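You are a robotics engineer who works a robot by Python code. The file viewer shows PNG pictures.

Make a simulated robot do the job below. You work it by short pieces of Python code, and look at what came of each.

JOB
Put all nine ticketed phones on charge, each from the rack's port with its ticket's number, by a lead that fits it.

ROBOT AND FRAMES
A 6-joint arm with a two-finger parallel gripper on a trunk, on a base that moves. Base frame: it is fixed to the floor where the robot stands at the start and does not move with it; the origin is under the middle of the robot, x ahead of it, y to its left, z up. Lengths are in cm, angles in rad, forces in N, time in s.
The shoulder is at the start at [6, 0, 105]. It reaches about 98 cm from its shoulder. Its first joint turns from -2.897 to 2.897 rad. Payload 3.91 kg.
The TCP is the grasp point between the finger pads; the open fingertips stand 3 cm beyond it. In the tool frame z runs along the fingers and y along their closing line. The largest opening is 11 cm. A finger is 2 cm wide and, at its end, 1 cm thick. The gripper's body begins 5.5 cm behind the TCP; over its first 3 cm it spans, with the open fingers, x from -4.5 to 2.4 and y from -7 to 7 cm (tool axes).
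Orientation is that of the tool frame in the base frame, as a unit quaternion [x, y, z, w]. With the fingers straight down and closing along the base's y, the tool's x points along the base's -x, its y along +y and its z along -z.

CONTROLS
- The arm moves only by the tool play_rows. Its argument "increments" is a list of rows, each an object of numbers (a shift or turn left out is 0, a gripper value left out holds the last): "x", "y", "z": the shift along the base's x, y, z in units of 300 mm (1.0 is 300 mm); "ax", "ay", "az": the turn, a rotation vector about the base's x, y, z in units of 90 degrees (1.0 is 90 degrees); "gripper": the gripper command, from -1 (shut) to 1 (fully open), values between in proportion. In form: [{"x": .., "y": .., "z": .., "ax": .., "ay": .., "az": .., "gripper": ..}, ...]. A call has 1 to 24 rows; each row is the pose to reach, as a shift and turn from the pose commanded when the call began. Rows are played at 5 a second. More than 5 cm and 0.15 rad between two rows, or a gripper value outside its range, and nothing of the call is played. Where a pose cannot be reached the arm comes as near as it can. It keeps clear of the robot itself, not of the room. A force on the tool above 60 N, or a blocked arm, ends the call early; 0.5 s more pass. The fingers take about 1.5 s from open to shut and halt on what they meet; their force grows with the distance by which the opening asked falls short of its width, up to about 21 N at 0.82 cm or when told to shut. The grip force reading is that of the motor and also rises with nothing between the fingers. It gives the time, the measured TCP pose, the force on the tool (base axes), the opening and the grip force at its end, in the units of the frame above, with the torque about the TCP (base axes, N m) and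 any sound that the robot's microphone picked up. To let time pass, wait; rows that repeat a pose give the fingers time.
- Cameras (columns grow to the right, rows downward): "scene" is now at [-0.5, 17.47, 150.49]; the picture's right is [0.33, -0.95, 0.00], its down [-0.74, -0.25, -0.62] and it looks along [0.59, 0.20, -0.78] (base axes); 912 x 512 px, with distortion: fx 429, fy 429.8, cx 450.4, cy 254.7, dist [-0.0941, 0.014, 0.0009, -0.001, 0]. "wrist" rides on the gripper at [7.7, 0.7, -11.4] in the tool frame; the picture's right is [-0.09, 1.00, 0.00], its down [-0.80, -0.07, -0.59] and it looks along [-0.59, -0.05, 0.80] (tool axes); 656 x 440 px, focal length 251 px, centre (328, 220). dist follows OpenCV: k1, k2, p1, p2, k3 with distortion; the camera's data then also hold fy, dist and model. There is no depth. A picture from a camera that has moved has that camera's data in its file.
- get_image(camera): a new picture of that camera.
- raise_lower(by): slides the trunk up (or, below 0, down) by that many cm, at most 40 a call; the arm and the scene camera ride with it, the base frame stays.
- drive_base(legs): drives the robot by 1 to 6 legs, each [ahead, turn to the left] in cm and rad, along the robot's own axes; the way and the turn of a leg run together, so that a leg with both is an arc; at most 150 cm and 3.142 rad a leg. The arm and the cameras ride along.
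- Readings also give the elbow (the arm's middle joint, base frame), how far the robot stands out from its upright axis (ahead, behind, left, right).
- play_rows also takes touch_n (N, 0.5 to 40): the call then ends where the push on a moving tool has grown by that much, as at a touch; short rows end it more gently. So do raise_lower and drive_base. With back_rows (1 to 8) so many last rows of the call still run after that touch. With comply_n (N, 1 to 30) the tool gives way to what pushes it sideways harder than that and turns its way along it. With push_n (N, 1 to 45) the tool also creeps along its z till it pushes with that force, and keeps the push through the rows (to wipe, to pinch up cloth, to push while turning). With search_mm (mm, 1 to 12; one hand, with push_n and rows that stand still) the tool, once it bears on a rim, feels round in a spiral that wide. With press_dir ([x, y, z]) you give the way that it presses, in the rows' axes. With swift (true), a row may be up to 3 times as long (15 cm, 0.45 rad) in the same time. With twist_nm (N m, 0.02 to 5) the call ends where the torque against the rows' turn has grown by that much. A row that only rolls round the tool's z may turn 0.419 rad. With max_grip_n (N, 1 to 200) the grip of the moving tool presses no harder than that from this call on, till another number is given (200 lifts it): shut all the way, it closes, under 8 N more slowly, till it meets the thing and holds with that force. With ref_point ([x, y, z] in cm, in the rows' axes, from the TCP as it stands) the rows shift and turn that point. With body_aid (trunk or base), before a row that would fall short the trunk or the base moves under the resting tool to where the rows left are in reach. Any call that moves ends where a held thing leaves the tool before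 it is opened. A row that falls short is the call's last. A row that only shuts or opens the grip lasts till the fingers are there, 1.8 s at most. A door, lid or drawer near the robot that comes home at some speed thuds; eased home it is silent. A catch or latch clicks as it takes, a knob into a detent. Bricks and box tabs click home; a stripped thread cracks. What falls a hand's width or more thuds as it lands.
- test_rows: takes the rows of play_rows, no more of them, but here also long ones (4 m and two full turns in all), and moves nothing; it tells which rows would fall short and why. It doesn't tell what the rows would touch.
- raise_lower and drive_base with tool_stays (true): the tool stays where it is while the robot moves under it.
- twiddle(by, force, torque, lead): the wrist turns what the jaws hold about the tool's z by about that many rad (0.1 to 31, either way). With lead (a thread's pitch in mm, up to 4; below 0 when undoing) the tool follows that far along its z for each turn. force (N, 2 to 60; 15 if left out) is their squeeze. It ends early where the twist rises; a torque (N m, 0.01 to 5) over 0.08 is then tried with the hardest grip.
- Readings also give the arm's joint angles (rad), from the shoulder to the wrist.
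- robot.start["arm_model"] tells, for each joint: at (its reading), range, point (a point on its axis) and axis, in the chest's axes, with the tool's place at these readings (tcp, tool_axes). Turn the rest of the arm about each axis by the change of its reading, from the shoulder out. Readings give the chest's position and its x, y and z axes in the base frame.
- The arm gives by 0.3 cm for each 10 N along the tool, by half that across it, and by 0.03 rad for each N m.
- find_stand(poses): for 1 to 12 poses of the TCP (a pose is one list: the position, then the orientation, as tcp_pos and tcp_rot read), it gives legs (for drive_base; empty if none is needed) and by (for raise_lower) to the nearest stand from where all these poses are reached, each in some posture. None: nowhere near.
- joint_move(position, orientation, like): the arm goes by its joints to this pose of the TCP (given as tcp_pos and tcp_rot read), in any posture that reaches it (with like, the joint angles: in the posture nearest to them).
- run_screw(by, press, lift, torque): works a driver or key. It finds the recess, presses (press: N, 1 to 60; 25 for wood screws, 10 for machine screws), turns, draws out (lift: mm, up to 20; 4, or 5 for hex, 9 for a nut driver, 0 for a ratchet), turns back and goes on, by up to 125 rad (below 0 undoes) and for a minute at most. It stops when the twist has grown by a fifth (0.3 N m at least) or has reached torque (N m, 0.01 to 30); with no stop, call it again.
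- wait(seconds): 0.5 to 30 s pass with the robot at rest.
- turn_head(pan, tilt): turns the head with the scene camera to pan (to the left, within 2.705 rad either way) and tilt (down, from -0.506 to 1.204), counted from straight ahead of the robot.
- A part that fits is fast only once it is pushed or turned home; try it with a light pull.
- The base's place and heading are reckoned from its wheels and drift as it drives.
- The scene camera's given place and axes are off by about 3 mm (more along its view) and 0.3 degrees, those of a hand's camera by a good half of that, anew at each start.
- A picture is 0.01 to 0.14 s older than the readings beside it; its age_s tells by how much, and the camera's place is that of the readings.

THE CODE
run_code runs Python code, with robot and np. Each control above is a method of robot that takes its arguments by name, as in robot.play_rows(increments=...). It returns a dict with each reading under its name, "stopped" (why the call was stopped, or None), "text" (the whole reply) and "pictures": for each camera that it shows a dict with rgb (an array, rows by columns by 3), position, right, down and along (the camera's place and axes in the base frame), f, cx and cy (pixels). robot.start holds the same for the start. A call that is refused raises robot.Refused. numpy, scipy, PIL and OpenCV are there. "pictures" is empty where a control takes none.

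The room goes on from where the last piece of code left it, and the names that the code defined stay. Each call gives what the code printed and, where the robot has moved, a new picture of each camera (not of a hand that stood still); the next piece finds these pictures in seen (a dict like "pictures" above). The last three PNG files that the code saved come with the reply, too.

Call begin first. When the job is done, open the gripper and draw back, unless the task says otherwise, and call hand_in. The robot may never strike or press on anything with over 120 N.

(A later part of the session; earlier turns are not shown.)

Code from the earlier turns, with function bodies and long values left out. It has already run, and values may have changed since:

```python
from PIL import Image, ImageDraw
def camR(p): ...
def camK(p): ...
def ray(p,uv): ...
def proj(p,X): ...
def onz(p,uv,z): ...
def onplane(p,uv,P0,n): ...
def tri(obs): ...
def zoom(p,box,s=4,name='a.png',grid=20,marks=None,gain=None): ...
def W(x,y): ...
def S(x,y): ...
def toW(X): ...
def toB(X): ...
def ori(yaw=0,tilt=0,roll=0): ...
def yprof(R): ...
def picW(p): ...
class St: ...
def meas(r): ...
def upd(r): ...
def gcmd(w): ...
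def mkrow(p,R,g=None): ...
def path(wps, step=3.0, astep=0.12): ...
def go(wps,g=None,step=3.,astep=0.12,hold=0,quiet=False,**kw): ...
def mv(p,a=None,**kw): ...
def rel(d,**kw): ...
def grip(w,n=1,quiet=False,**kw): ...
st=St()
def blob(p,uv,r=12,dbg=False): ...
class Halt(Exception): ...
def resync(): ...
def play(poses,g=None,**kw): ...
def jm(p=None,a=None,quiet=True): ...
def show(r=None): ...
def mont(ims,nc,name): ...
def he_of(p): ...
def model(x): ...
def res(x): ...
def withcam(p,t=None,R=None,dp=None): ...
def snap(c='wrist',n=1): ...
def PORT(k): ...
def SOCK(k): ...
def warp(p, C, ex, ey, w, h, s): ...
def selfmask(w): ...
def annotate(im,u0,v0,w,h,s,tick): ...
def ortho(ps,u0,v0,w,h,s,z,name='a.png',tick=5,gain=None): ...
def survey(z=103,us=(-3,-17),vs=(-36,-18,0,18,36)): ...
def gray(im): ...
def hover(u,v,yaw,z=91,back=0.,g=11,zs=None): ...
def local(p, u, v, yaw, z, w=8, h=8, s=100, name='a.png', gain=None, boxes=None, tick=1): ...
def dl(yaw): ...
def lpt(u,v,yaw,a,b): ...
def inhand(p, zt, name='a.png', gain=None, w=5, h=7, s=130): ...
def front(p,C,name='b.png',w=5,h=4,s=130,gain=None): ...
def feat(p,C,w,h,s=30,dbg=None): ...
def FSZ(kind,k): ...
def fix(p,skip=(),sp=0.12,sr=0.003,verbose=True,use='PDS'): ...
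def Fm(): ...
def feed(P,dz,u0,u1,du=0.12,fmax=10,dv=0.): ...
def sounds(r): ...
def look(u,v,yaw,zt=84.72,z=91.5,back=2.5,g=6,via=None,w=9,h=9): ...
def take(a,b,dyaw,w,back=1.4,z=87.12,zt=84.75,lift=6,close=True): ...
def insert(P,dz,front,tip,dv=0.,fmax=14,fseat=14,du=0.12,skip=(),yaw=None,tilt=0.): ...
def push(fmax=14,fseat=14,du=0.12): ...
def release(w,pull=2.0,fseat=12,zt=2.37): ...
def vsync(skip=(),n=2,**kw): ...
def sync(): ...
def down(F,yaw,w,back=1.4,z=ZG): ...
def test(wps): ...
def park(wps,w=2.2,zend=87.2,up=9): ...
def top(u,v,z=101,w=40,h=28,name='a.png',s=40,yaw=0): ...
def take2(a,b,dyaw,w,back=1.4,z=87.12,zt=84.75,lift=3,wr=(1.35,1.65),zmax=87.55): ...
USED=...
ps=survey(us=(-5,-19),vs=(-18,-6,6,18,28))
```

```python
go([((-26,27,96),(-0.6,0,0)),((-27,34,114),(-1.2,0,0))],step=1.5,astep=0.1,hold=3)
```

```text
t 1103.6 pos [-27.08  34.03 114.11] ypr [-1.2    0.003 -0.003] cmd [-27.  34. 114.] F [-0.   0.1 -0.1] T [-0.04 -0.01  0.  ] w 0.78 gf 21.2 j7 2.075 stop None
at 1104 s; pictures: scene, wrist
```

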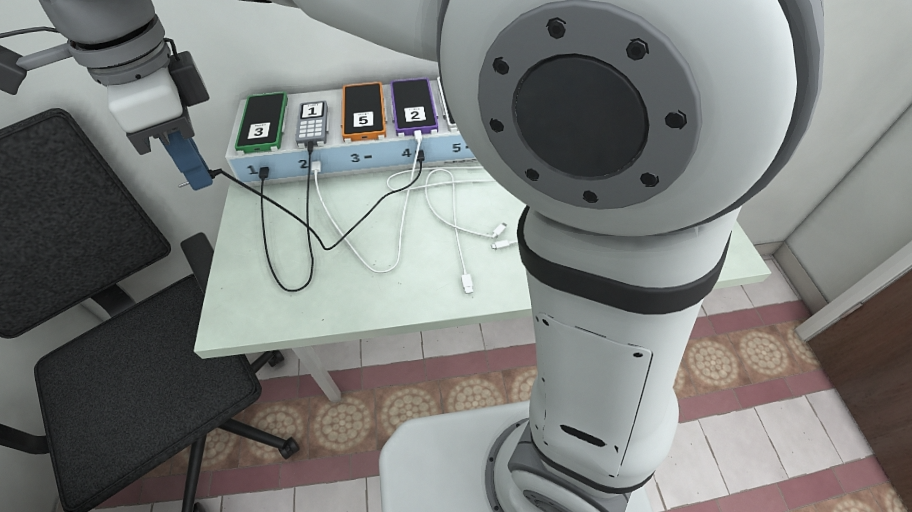

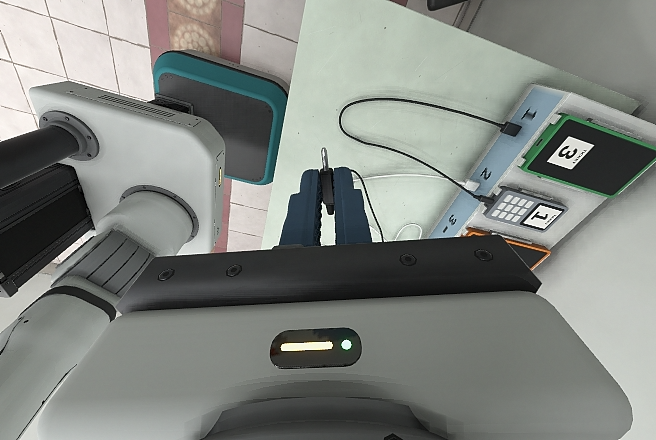

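```python
go([((-28.5,14,113),(-1.4,0,0))],step=1.2,astep=0.1,hold=3)
s1=snap('scene')
go([((-29,20,103),(-1.5,0,0))],step=1.0,astep=0.1,hold=3)
Image.fromarray(s1['rgb']).save('a.png')
```

```text
t 1108.5 pos [-28.61  14.01 113.05] ypr [-1.395  0.004 -0.   ] cmd [-28.5  14.  113. ] F [-0.1  0.1 -0.4] T [-0.02  0.01  0.03] w 0.78 gf 21.5 j7 1.897 stop None
t 1111.6 pos [-29.02  19.97 103.05] ypr [-1.495  0.004  0.002] cmd [-29.  20. 103.] F [-0.   0.1 -0.2] T [-0.01  0.02  0.02] w 0.78 gf 20.9 j7 2.154 stop None
at 1112 s; pictures: scene, wrist, a.png
```

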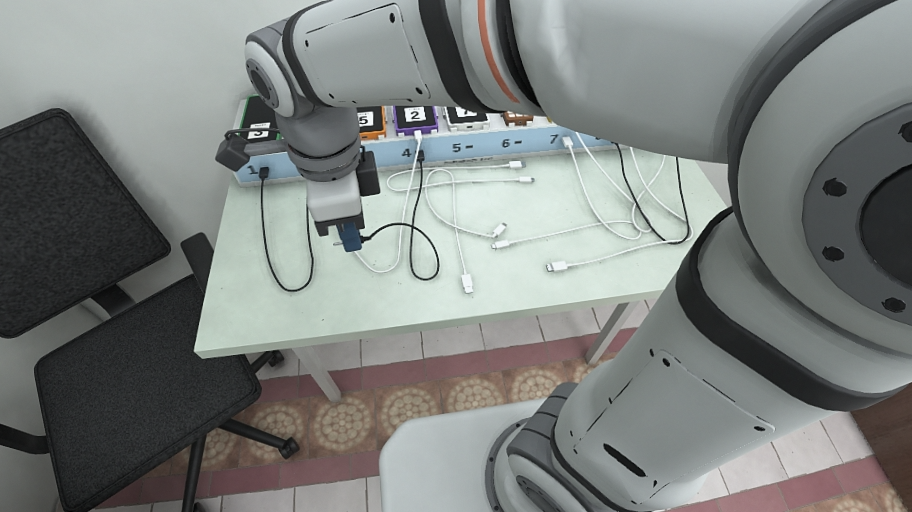

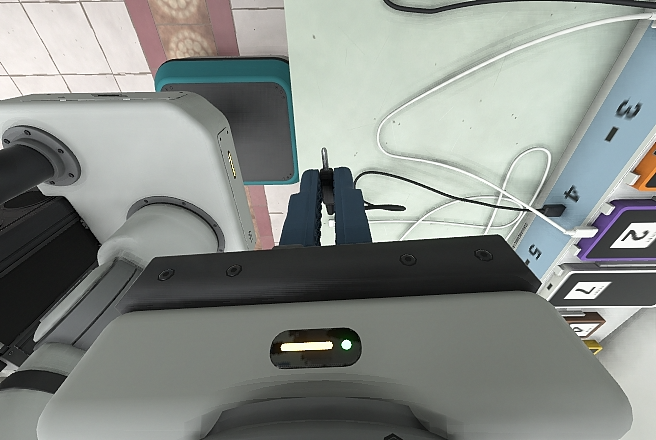

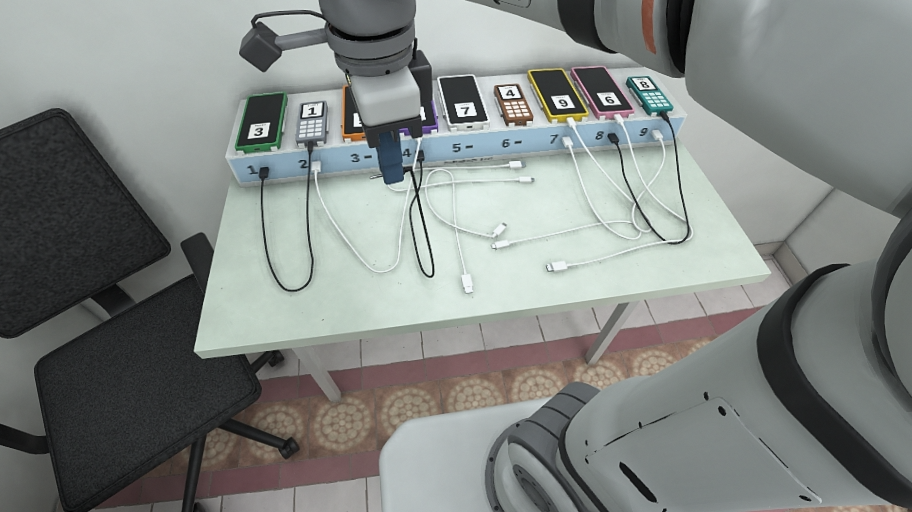

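```python
go([((-29.5,28,101),(-1.57,0,0)),((-29.5,35,95),(-1.57,0,0))],step=1.0,astep=0.1,hold=3)
```

```text
t 1116.1 pos [-29.51  34.93  95.03] ypr [-1.567 -0.001 -0.003] cmd [-29.5  35.   95. ] F [ 0.2 -0.4 -0.3] T [-0.    0.01 -0.01] w 0.78 gf 20.3 j7 2.494 stop None
at 1116 s; pictures: scene, wrist
```

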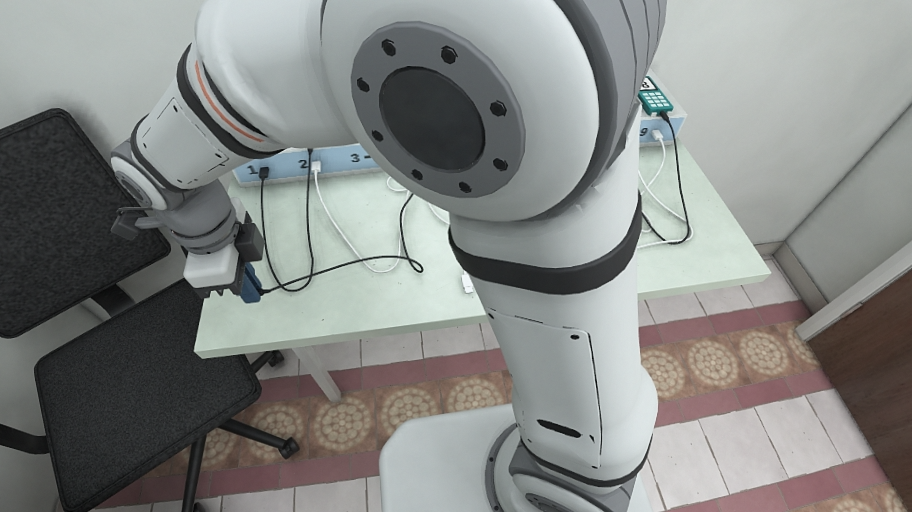

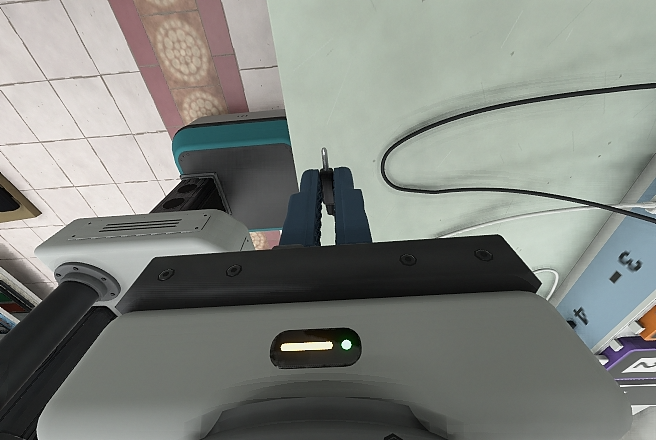

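```python
park([((-28.5,34.5,89),(-1.57,0,0))],w=2.2,zend=87.22)
mv((-22,20,103),(-0.6,0,0),g=6,quiet=True)
top(-12,5,w=44,h=36,s=30,z=105)
```

```text
t 1119.3 pos [-28.46  34.45  87.37] ypr [-1.567 -0.001 -0.003] cmd [-28.5   34.5   87.22] F [-0.1  0.  -0.3] T [ 0.04  0.01 -0.02] w 0.78 gf 20.7 j7 2.47 stop None
at 1127 s; pictures: scene, wrist, a.png
```

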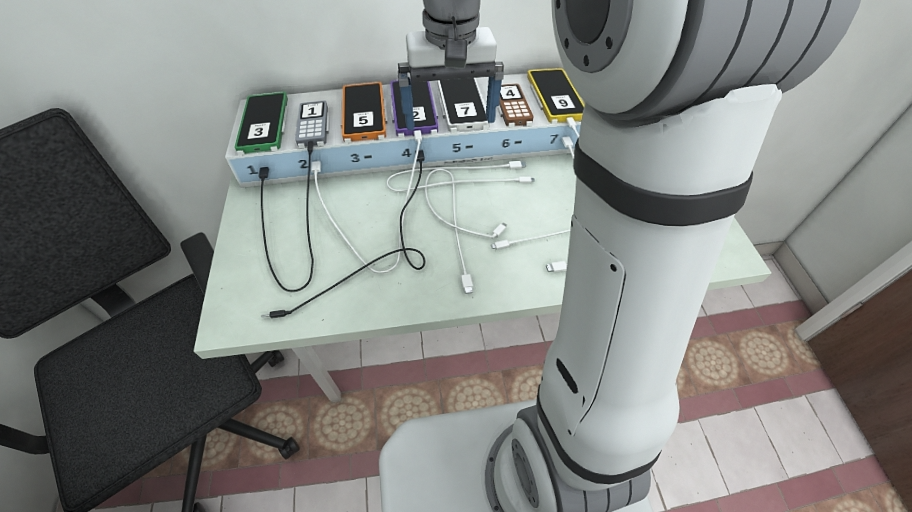

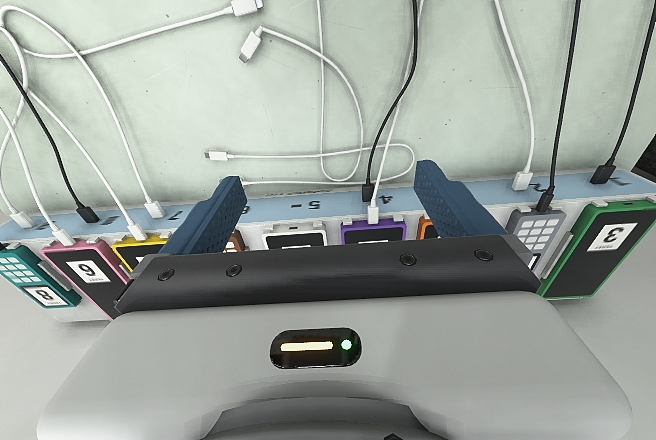

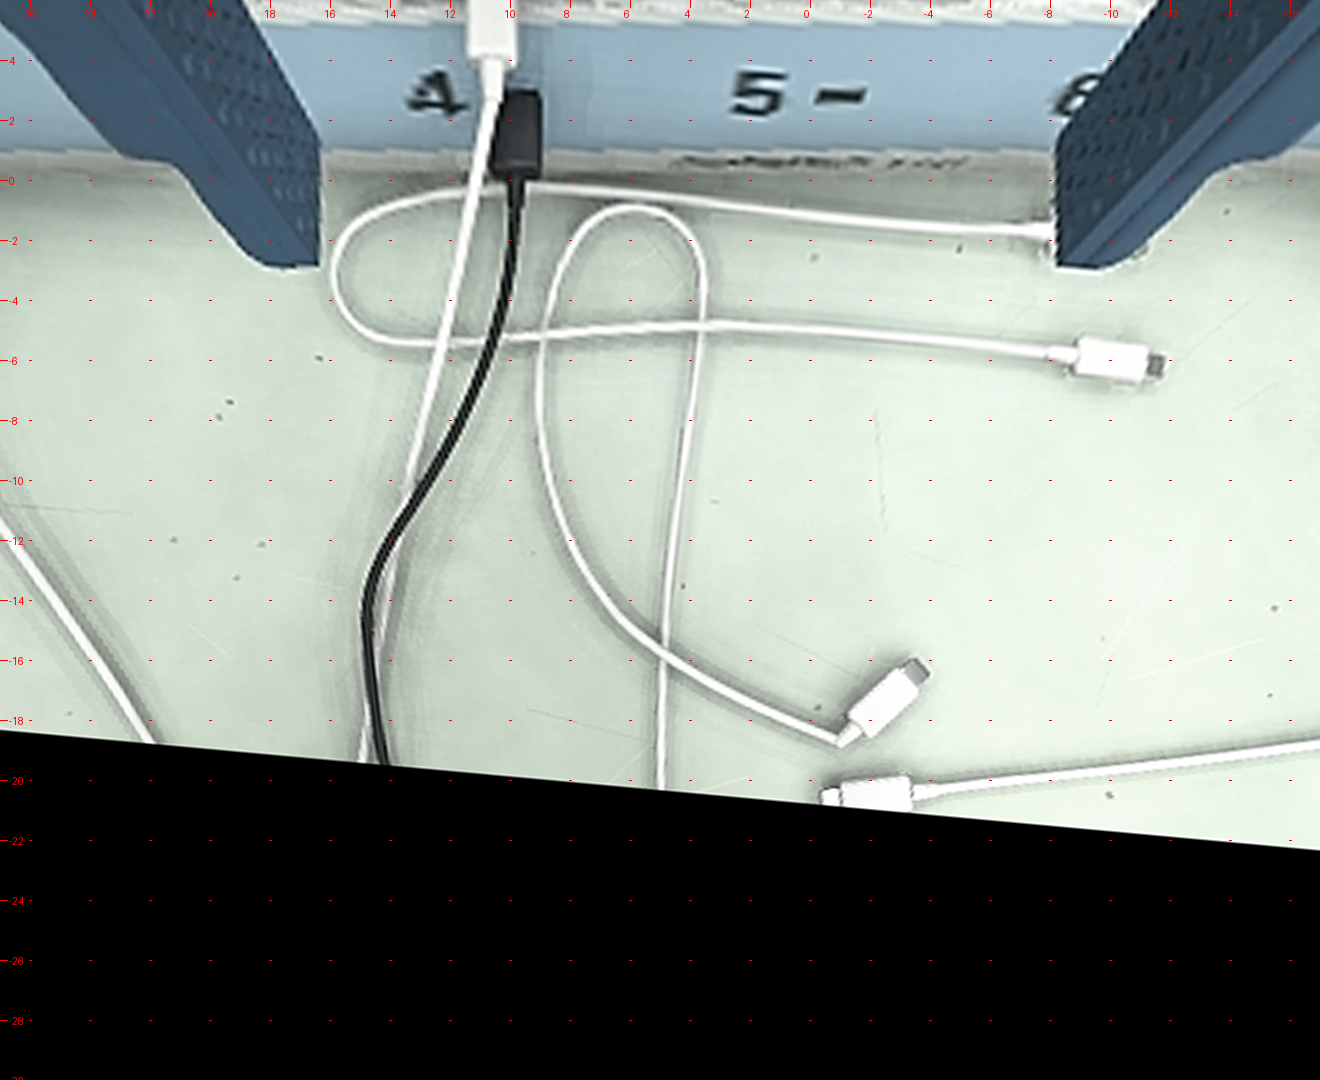

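```python
look(-17.4,-2.6,-0.85,zt=84.63)
```

```text
at 1130 s; pictures: scene, wrist, a.png
```

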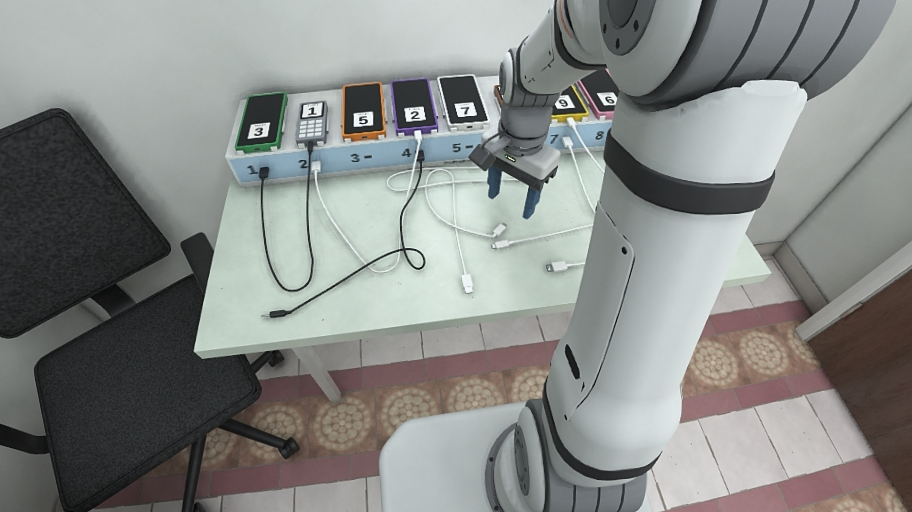

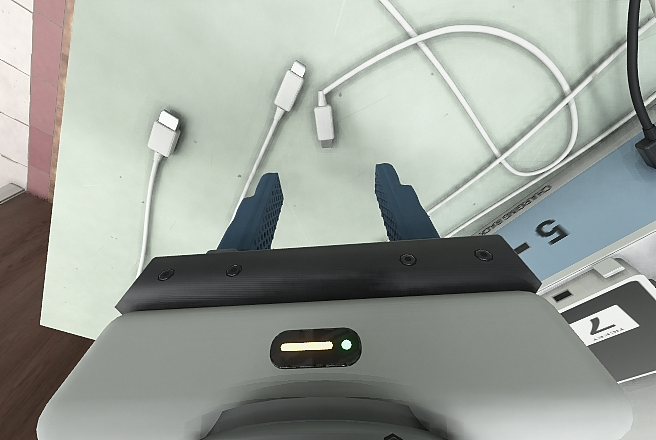

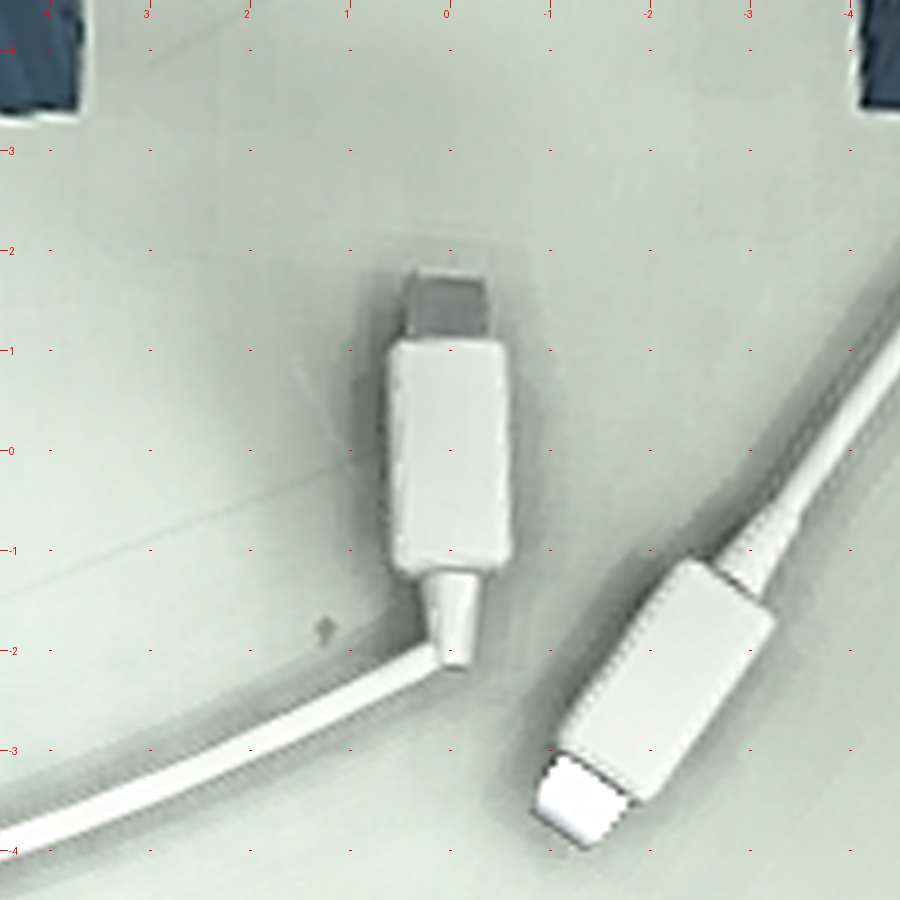

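```python
take2(1.1,0.1,0.02,1.9,back=1.43,z=87.08,zt=84.63,lift=4,wr=(1.0,1.25))
```

```text
t 1134.5 pos [-17.54  -2.42  87.13] ypr [-0.832 -0.004  0.002] cmd [-17.56  -2.31  87.08] F [-0.5 -0.1 -0. ] T [ 0.01 -0.01  0.  ] w 1.94 gf 0.1 j7 0.794 stop None
t 1135.5 pos [-17.54  -2.42  87.11] ypr [-0.832 -0.004  0.002] cmd [-17.56  -2.31  87.08] F [-0.1  0.2 -0.2] T [-0.03  0.04  0.01] w 1.12 gf 20.7 j7 0.794 stop None
at 1137 s; pictures: scene, wrist, a.png
```

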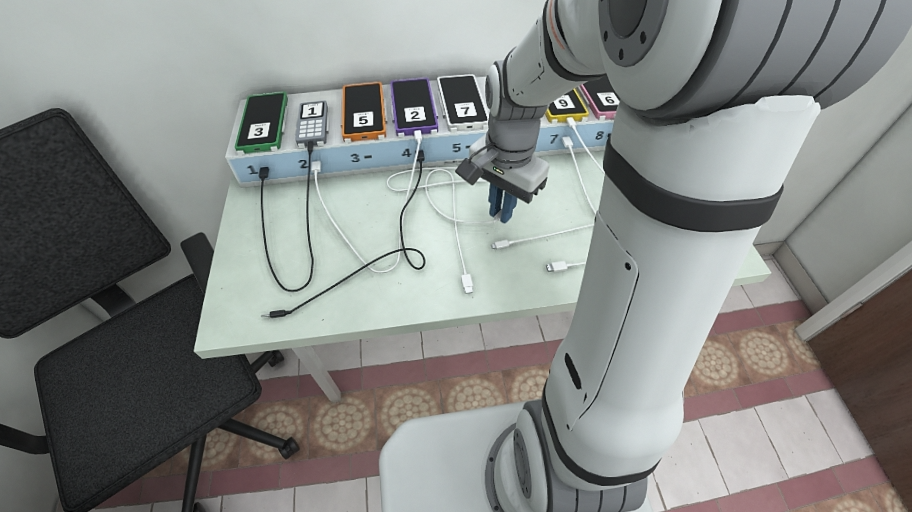

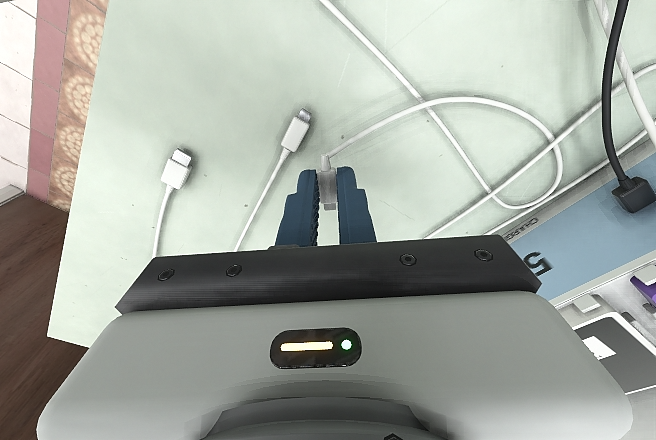

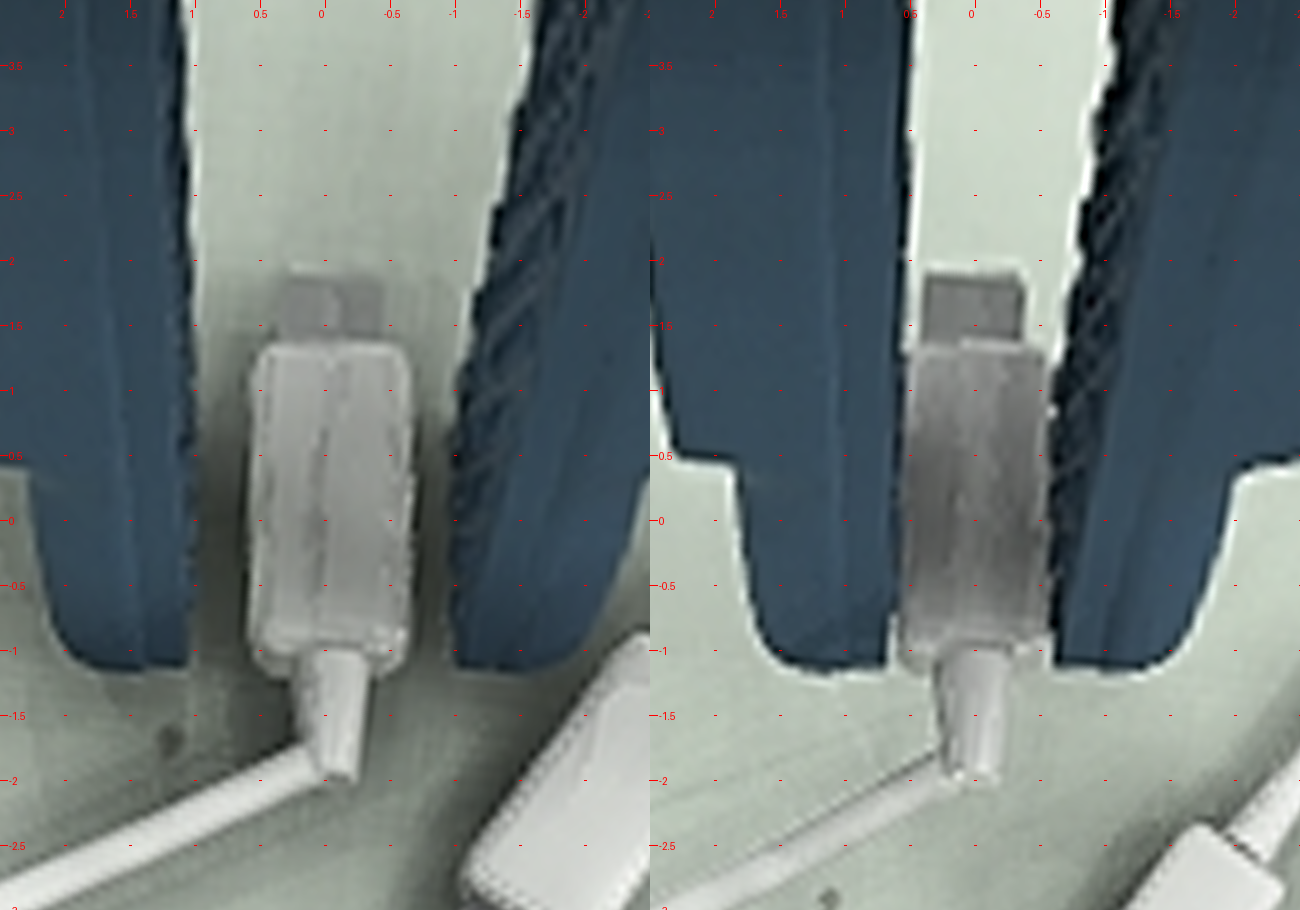

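```python
go([((-22,3,96),(-0.6,0,0)),((-27,16,101),(-0.3,0,0)),((-27,27,103),(0,0,0))],step=1.0,astep=0.1,hold=3)
```

```text
t 1145.2 pos [-27.12  26.99 103.  ] ypr [-0.002  0.001 -0.003] cmd [-27.  27. 103.] F [-0.1  0.  -0.6] T [-0.01 -0.   -0.01] w 1.12 gf 20.7 j7 0.764 stop None
at 1145 s; pictures: scene, wrist
```

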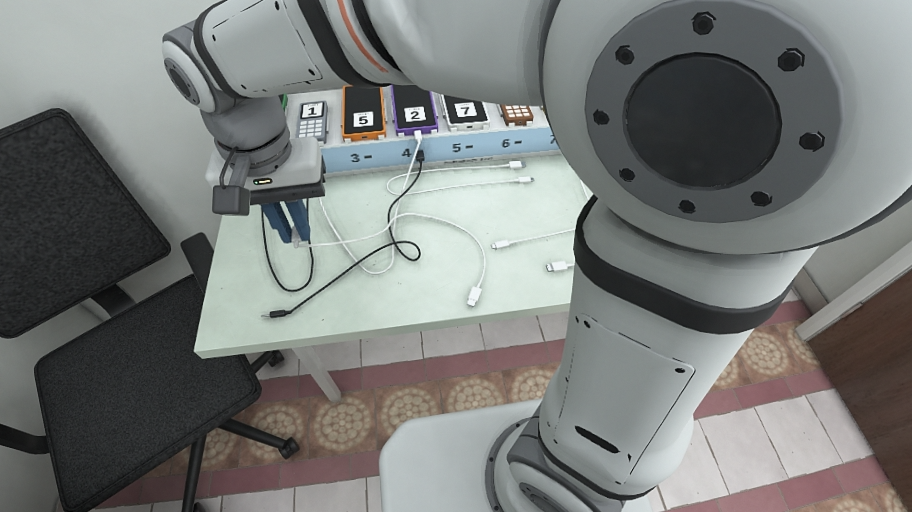

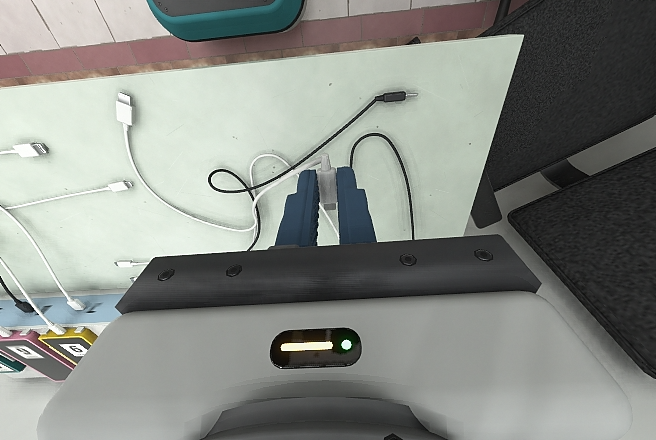

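```python
go([((-16,34,103),(0,0,0)),((-6,38,100),(0,0,0))],step=1.0,astep=0.1,hold=3)
print(SOCK(1))
```

```text
t 1153.1 pos [ -5.97  37.94 100.03] ypr [-0.002 -0.001 -0.002] cmd [ -6.  38. 100.] F [0.2 0.  0.2] T [0.   0.   0.02] w 1.12 gf 20.9 j7 0.66 stop None
[ 1.007 38.014 92.526]
at 1153 s; pictures: scene, wrist
```

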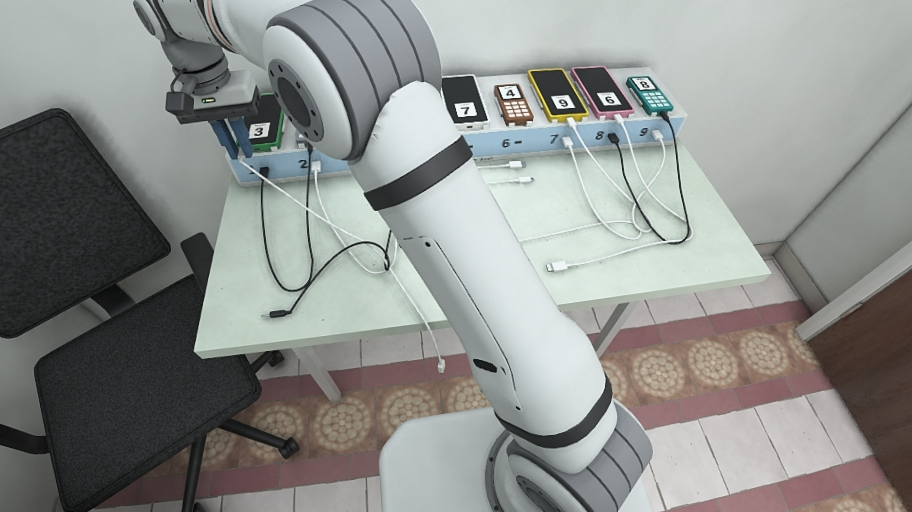

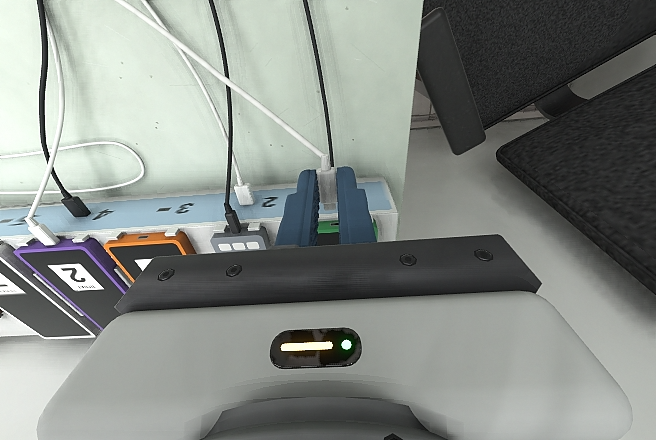

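```python
p=snap('scene',n=3)
im=Image.fromarray(p['rgb']).crop((230,140,500,400)).resize((1080,1040),Image.BICUBIC); im.save('a.png')
```

```text
at 1153 s; pictures: a.png
```

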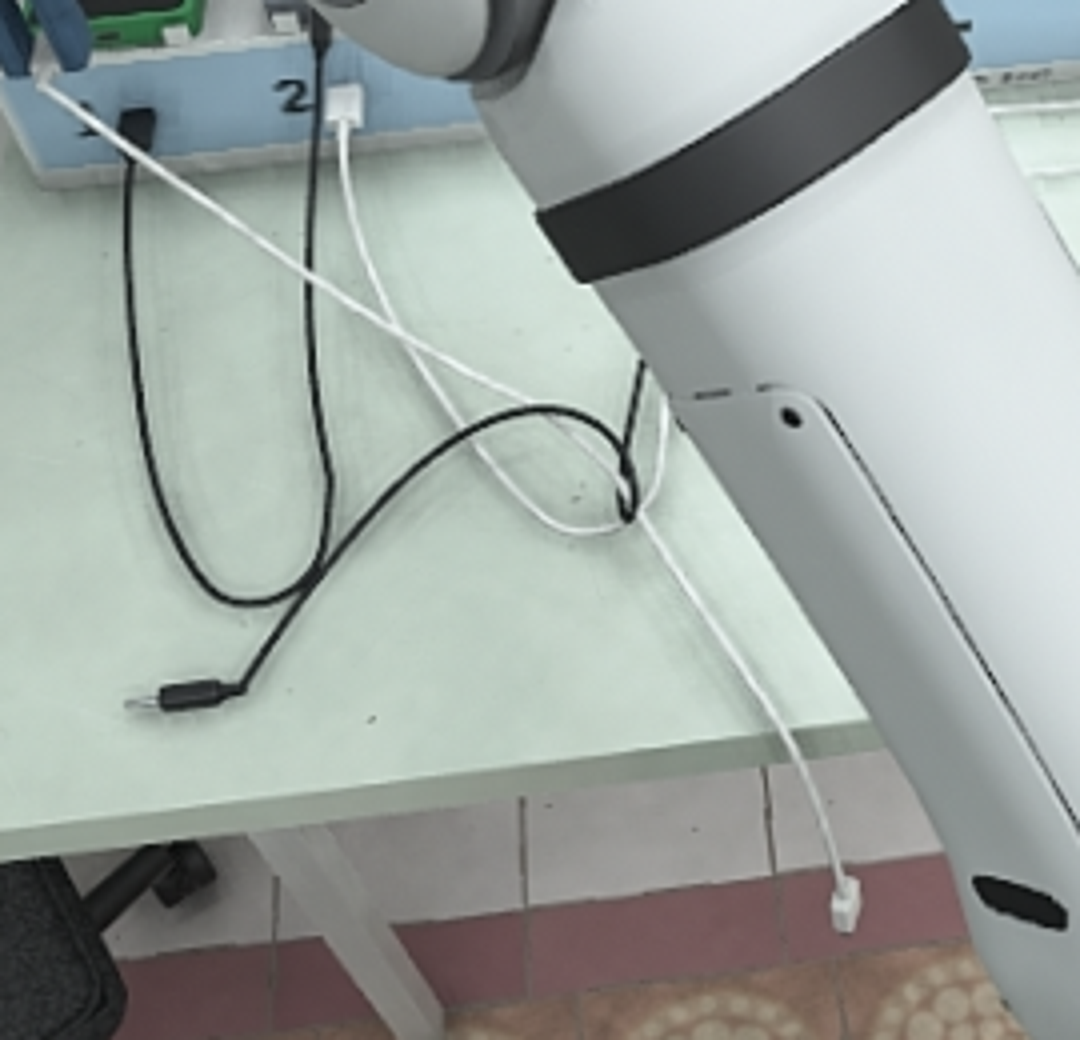

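```python
mv((-4,38,96),step=1.0,hold=2,quiet=True)
ok=insert(SOCK(1),2.70,1.37,0.7,fmax=12.5,fseat=12,du=0.1)
print(ok)
```

```text
fix [ 0.069 -0.095  0.012] [-0.002  0.001  0.003] S1(0.0,0.0) D2(-0.1,-0.2) P3(0.0,0.1) D3(-0.7,0.0) S3(0.2,0.0)
fix [-0.025 -0.015 -0.011] [-0.002  0.001  0.003] S1(-0.2,-0.1) D2(0.3,-0.2) P3(0.2,0.1) D3(-0.2,-0.2) S3(-0.1,0.2)
gap 0.85 meas 1.05 F [-0.3 -0.1 -0.3] dv 0.00 dz 2.70 w 1.12
gap 0.75 meas 0.86 F [-0.3 -0.1 -0.3] dv 0.00 dz 2.70 w 1.12
gap 0.65 meas 0.86 F [ 0.  -0.4 -1. ] dv 0.00 dz 2.70 w 1.12
gap 0.55 meas 0.61 F [-2.2  0.2 -0.9] dv 0.00 dz 2.68 w 1.12
gap 0.45 meas 0.57 F [-2.6  0.1  0.1] dv 0.00 dz 2.67 w 1.12
gap 0.35 meas 0.53 F [-4.4 -1.  -0.3] dv 0.00 dz 2.67 w 1.12
gap 0.25 meas 0.52 F [-5.  -0.1 -0.1] dv -0.01 dz 2.67 w 1.12
gap 0.15 meas 0.47 F [-6.9 -1.8 -0.8] dv -0.01 dz 2.67 w 1.12
gap 0.05 meas 0.41 F [-8.5 -0.4 -0.6] dv -0.03 dz 2.65 w 1.12
gap -0.05 meas 0.37 F [-10.   -2.   -0.7] dv -0.03 dz 2.65 w 1.12
gap -0.15 meas 0.28 F [-11.   -1.2  -0.4] dv -0.06 dz 2.65 w 1.12
gap -0.25 meas 0.06 F [-9.  -1.3 -0. ] dv -0.07 dz 2.65 w 1.12 heard: snap
gap -0.35 meas -0.03 F [-8.2 -0.   0.2] dv -0.09 dz 2.65 w 1.12
gap -0.45 meas -0.08 F [-9.4  0.1  0.6] dv -0.09 dz 2.65 w 1.12
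gap -0.55 meas -0.09 F [-12.9  -2.3  -0.4] dv -0.09 dz 2.65 w 1.12
True
at 1171 s; pictures: scene, wrist
```

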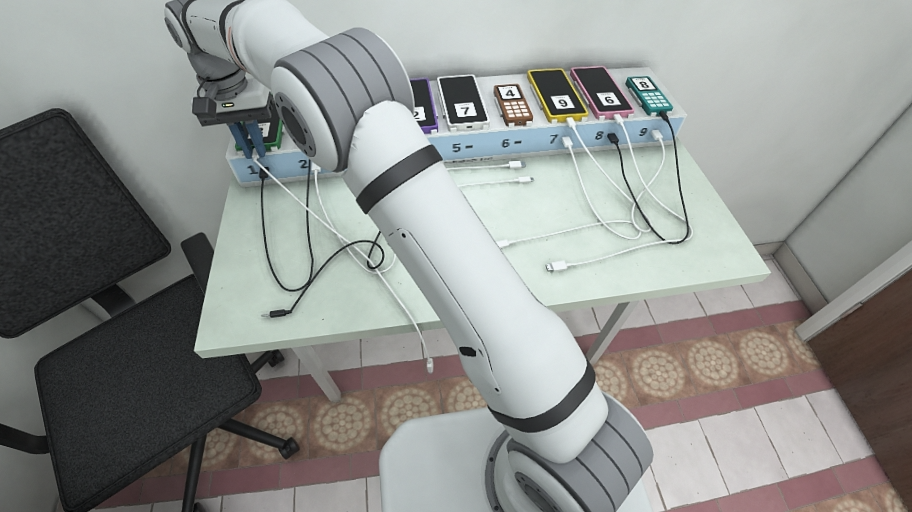

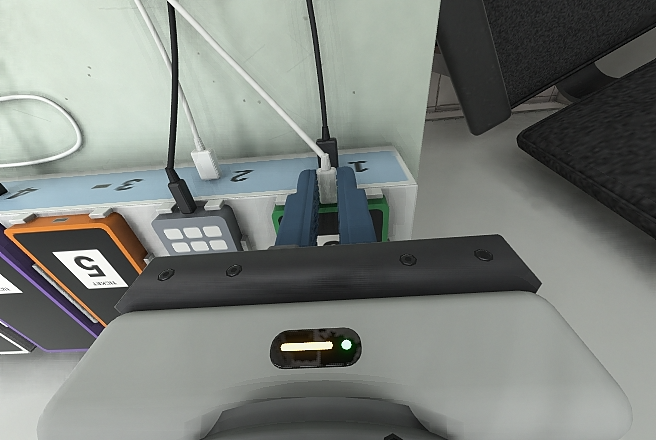

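```python
release(2.3,fseat=10,zt=2.47); USED.append(('S',1))
mv((-10,32,104),quiet=True); sync()
pa=top(-22,18,z=103,w=40,h=36,s=30,name='b.png')
pb=top(-27,14,z=99,w=30,h=30,s=36,name='c.png')
```

```text
pull test held: True -0.40/-0.08/-8.4 -0.25/-0.07/-5.7 -0.10/-0.07/-2.7 -0.05/0.00/-1.0 -0.00/0.00/0.0 0.05/0.01/2.3 -0.05/0.00/-0.0 -0.15/0.00/-2.7 -0.25/-0.02/-5.5 -0.35/-0.08/-7.7 -0.45/-0.08/-10.1 -0.33/-0.08/-7.5 -0.21/-0.07/-4.9 -0.15/-0.06/-2.9 -0.09/-0.06/-2.6 -0.03/-0.05/-0.5
t 1188.9 pos [ -1.53  37.99 102.9 ] ypr [-0.002  0.002 -0.001] cmd [ -1.63  37.9  103.  ] F [-0.1  0.1 -0.4] T [-0.01  0.03 -0.02] w 2.35 gf 0.0 j7 0.621 stop None
at 1194 s; pictures: scene, wrist, b.png, c.png
```

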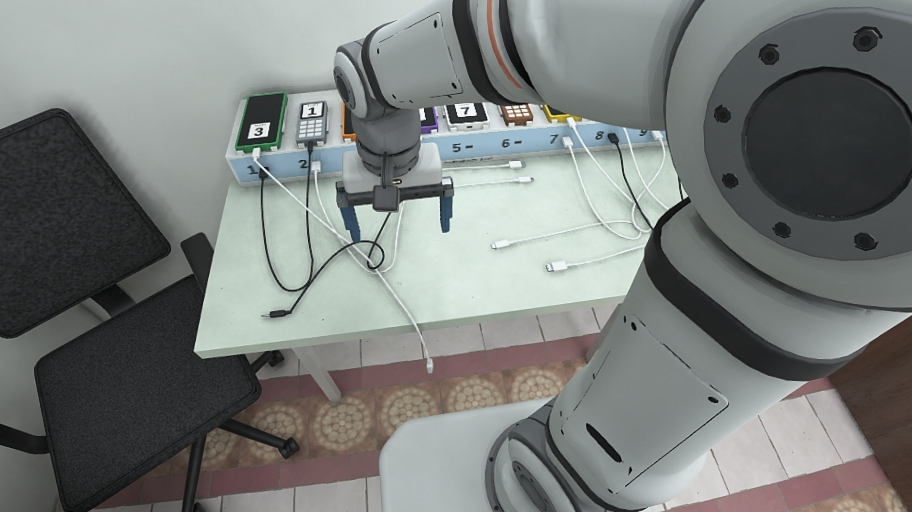

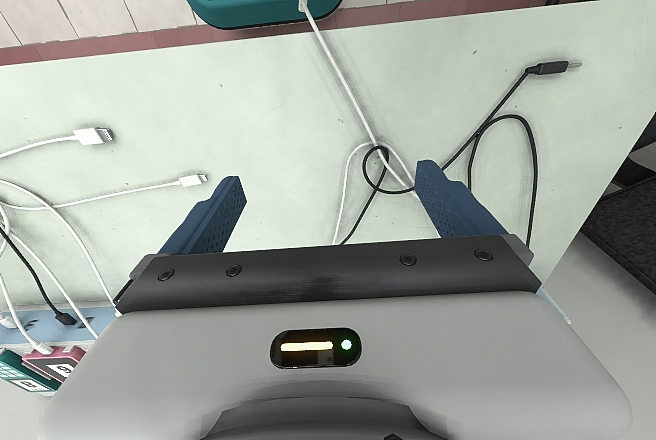

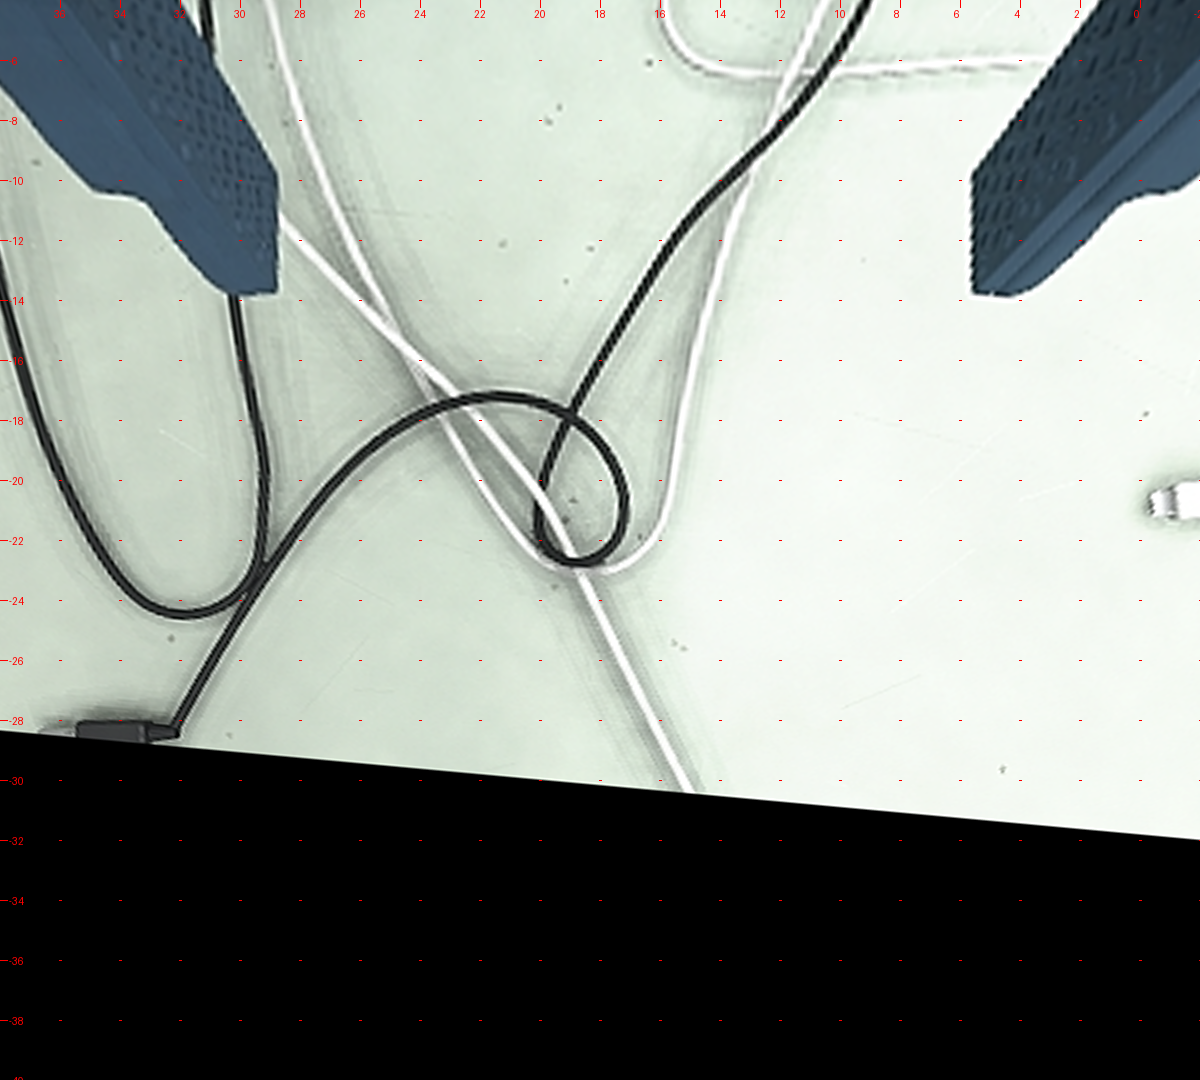

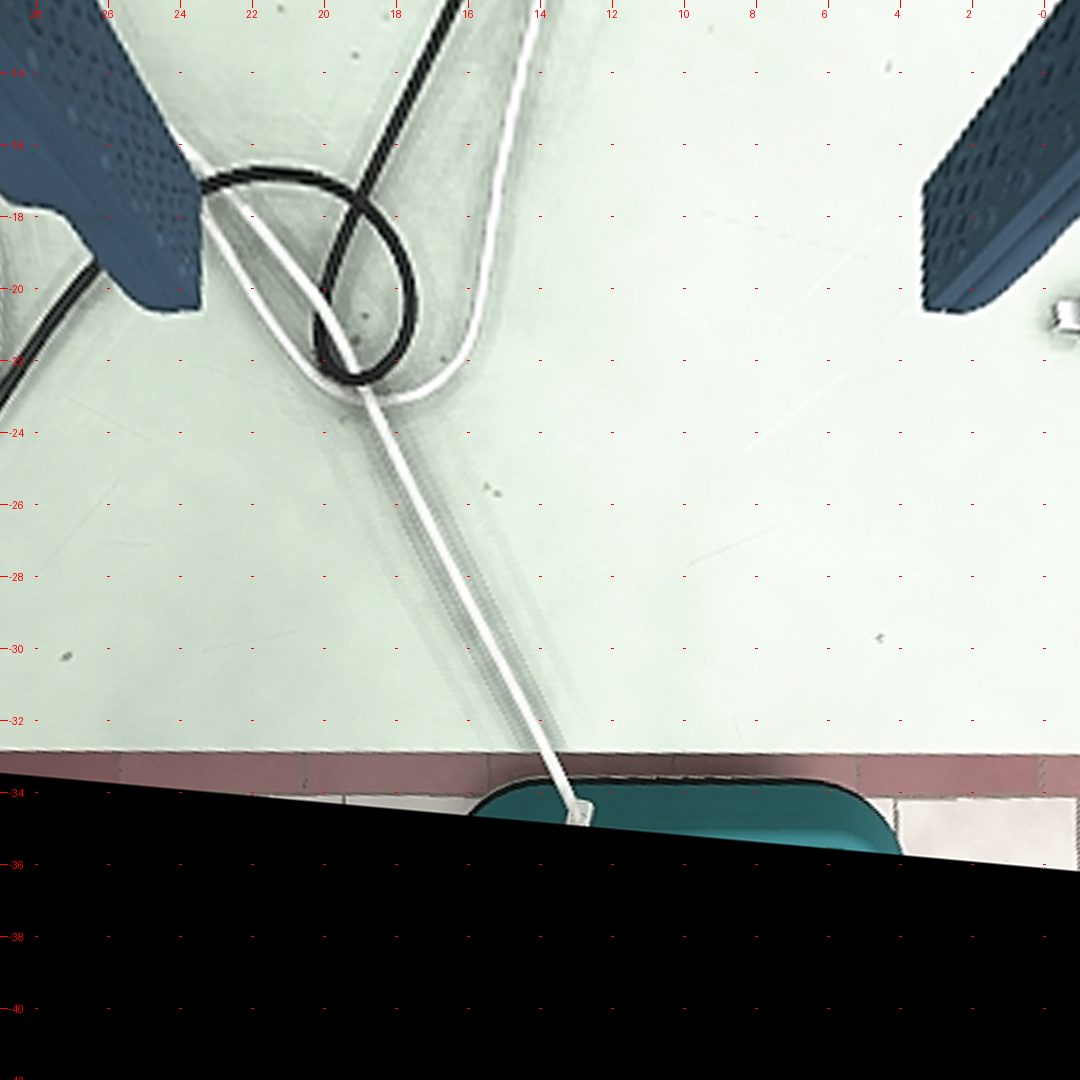

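```python
look(-29.5,15.6,0.46,zt=84.5,back=0.3,g=5)
```

```text
at 1197 s; pictures: scene, wrist, a.png
```

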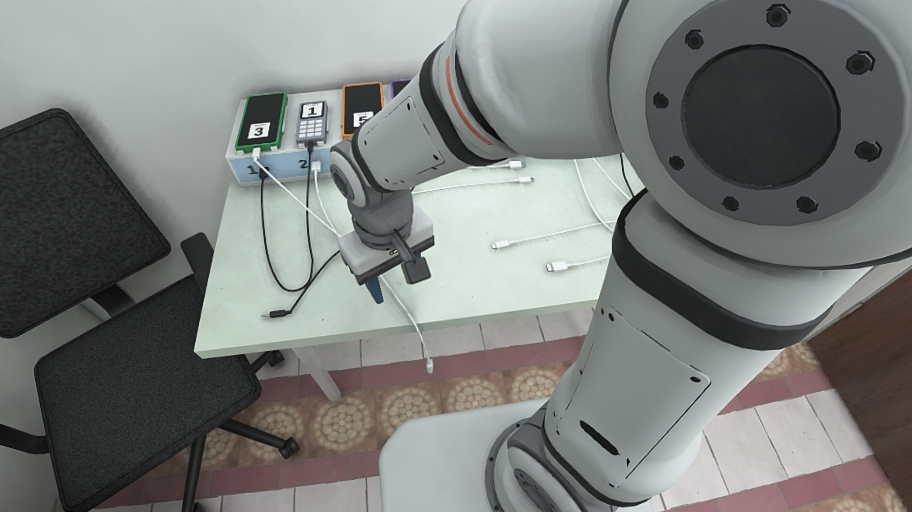

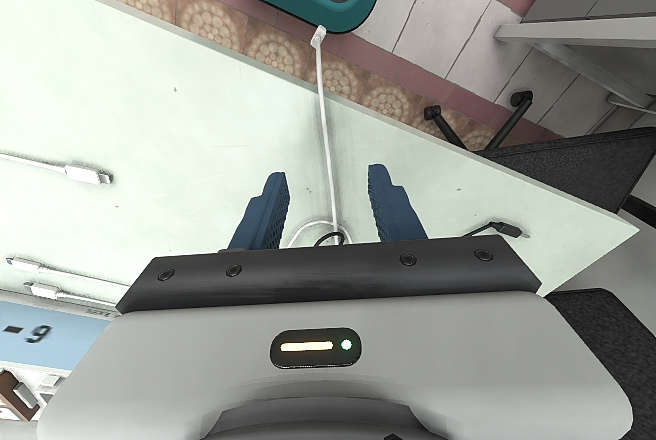

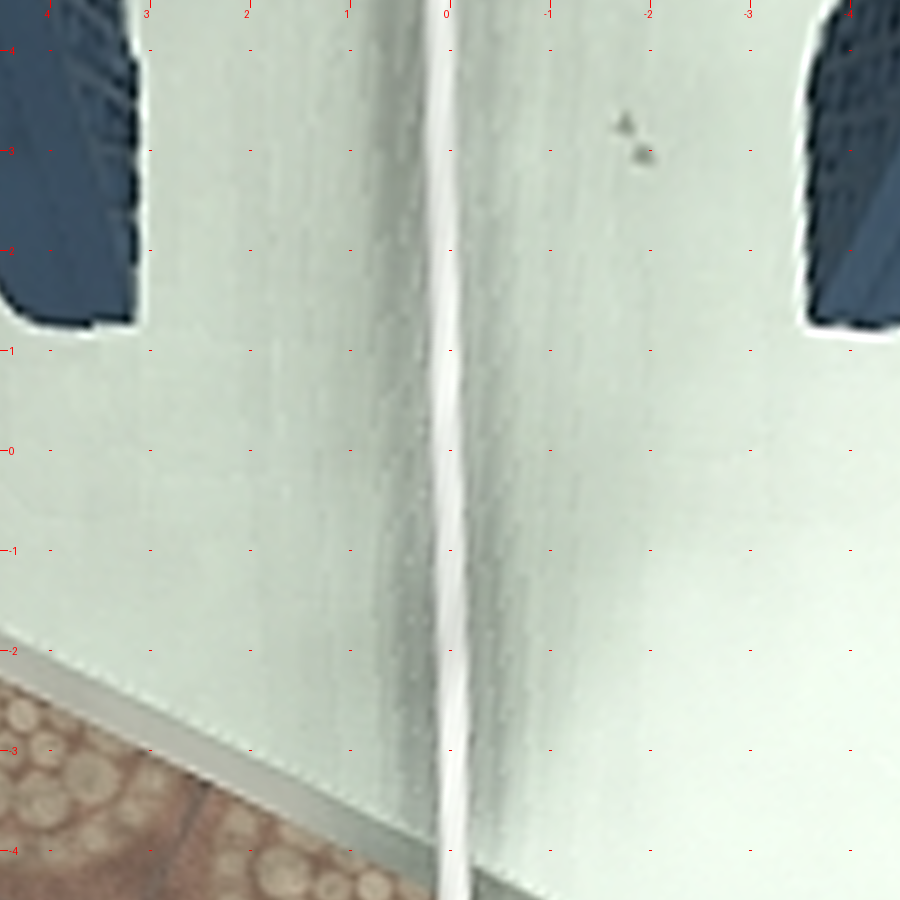

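```python
take2(-0.5,0.02,0.03,1.8,back=0,z=87.1,zt=84.5,lift=3,wr=(0.05,0.5))
go([((-29.5,14.5,98),(0.7,0,0))],step=0.8,astep=0.06,hold=5)
```

```text
t 1201.1 pos [-29.97  15.43  87.08] ypr [ 0.49   0.002 -0.004] cmd [-29.96  15.4   87.1 ] F [ 0.1 -0.1  0.2] T [-0.   -0.02 -0.02] w 1.79 gf 0.0 j7 0.075 stop None
t 1202.3 pos [-29.97  15.42  87.07] ypr [ 0.49   0.002 -0.004] cmd [-29.96  15.4   87.1 ] F [ 0.2 -0.1 -0.2] T [ 0.03  0.   -0.01] w 0.26 gf 20.7 j7 0.075 stop None
t 1206.9 pos [-29.5   14.5   98.02] ypr [0.7   0.002 0.003] cmd [-29.5  14.5  98. ] F [-0.   0.3 -0.2] T [ 0.04 -0.02  0.02] w 0.26 gf 20.9 j7 -0.175 stop None
at 1207 s; pictures: scene, wrist, a.png
```

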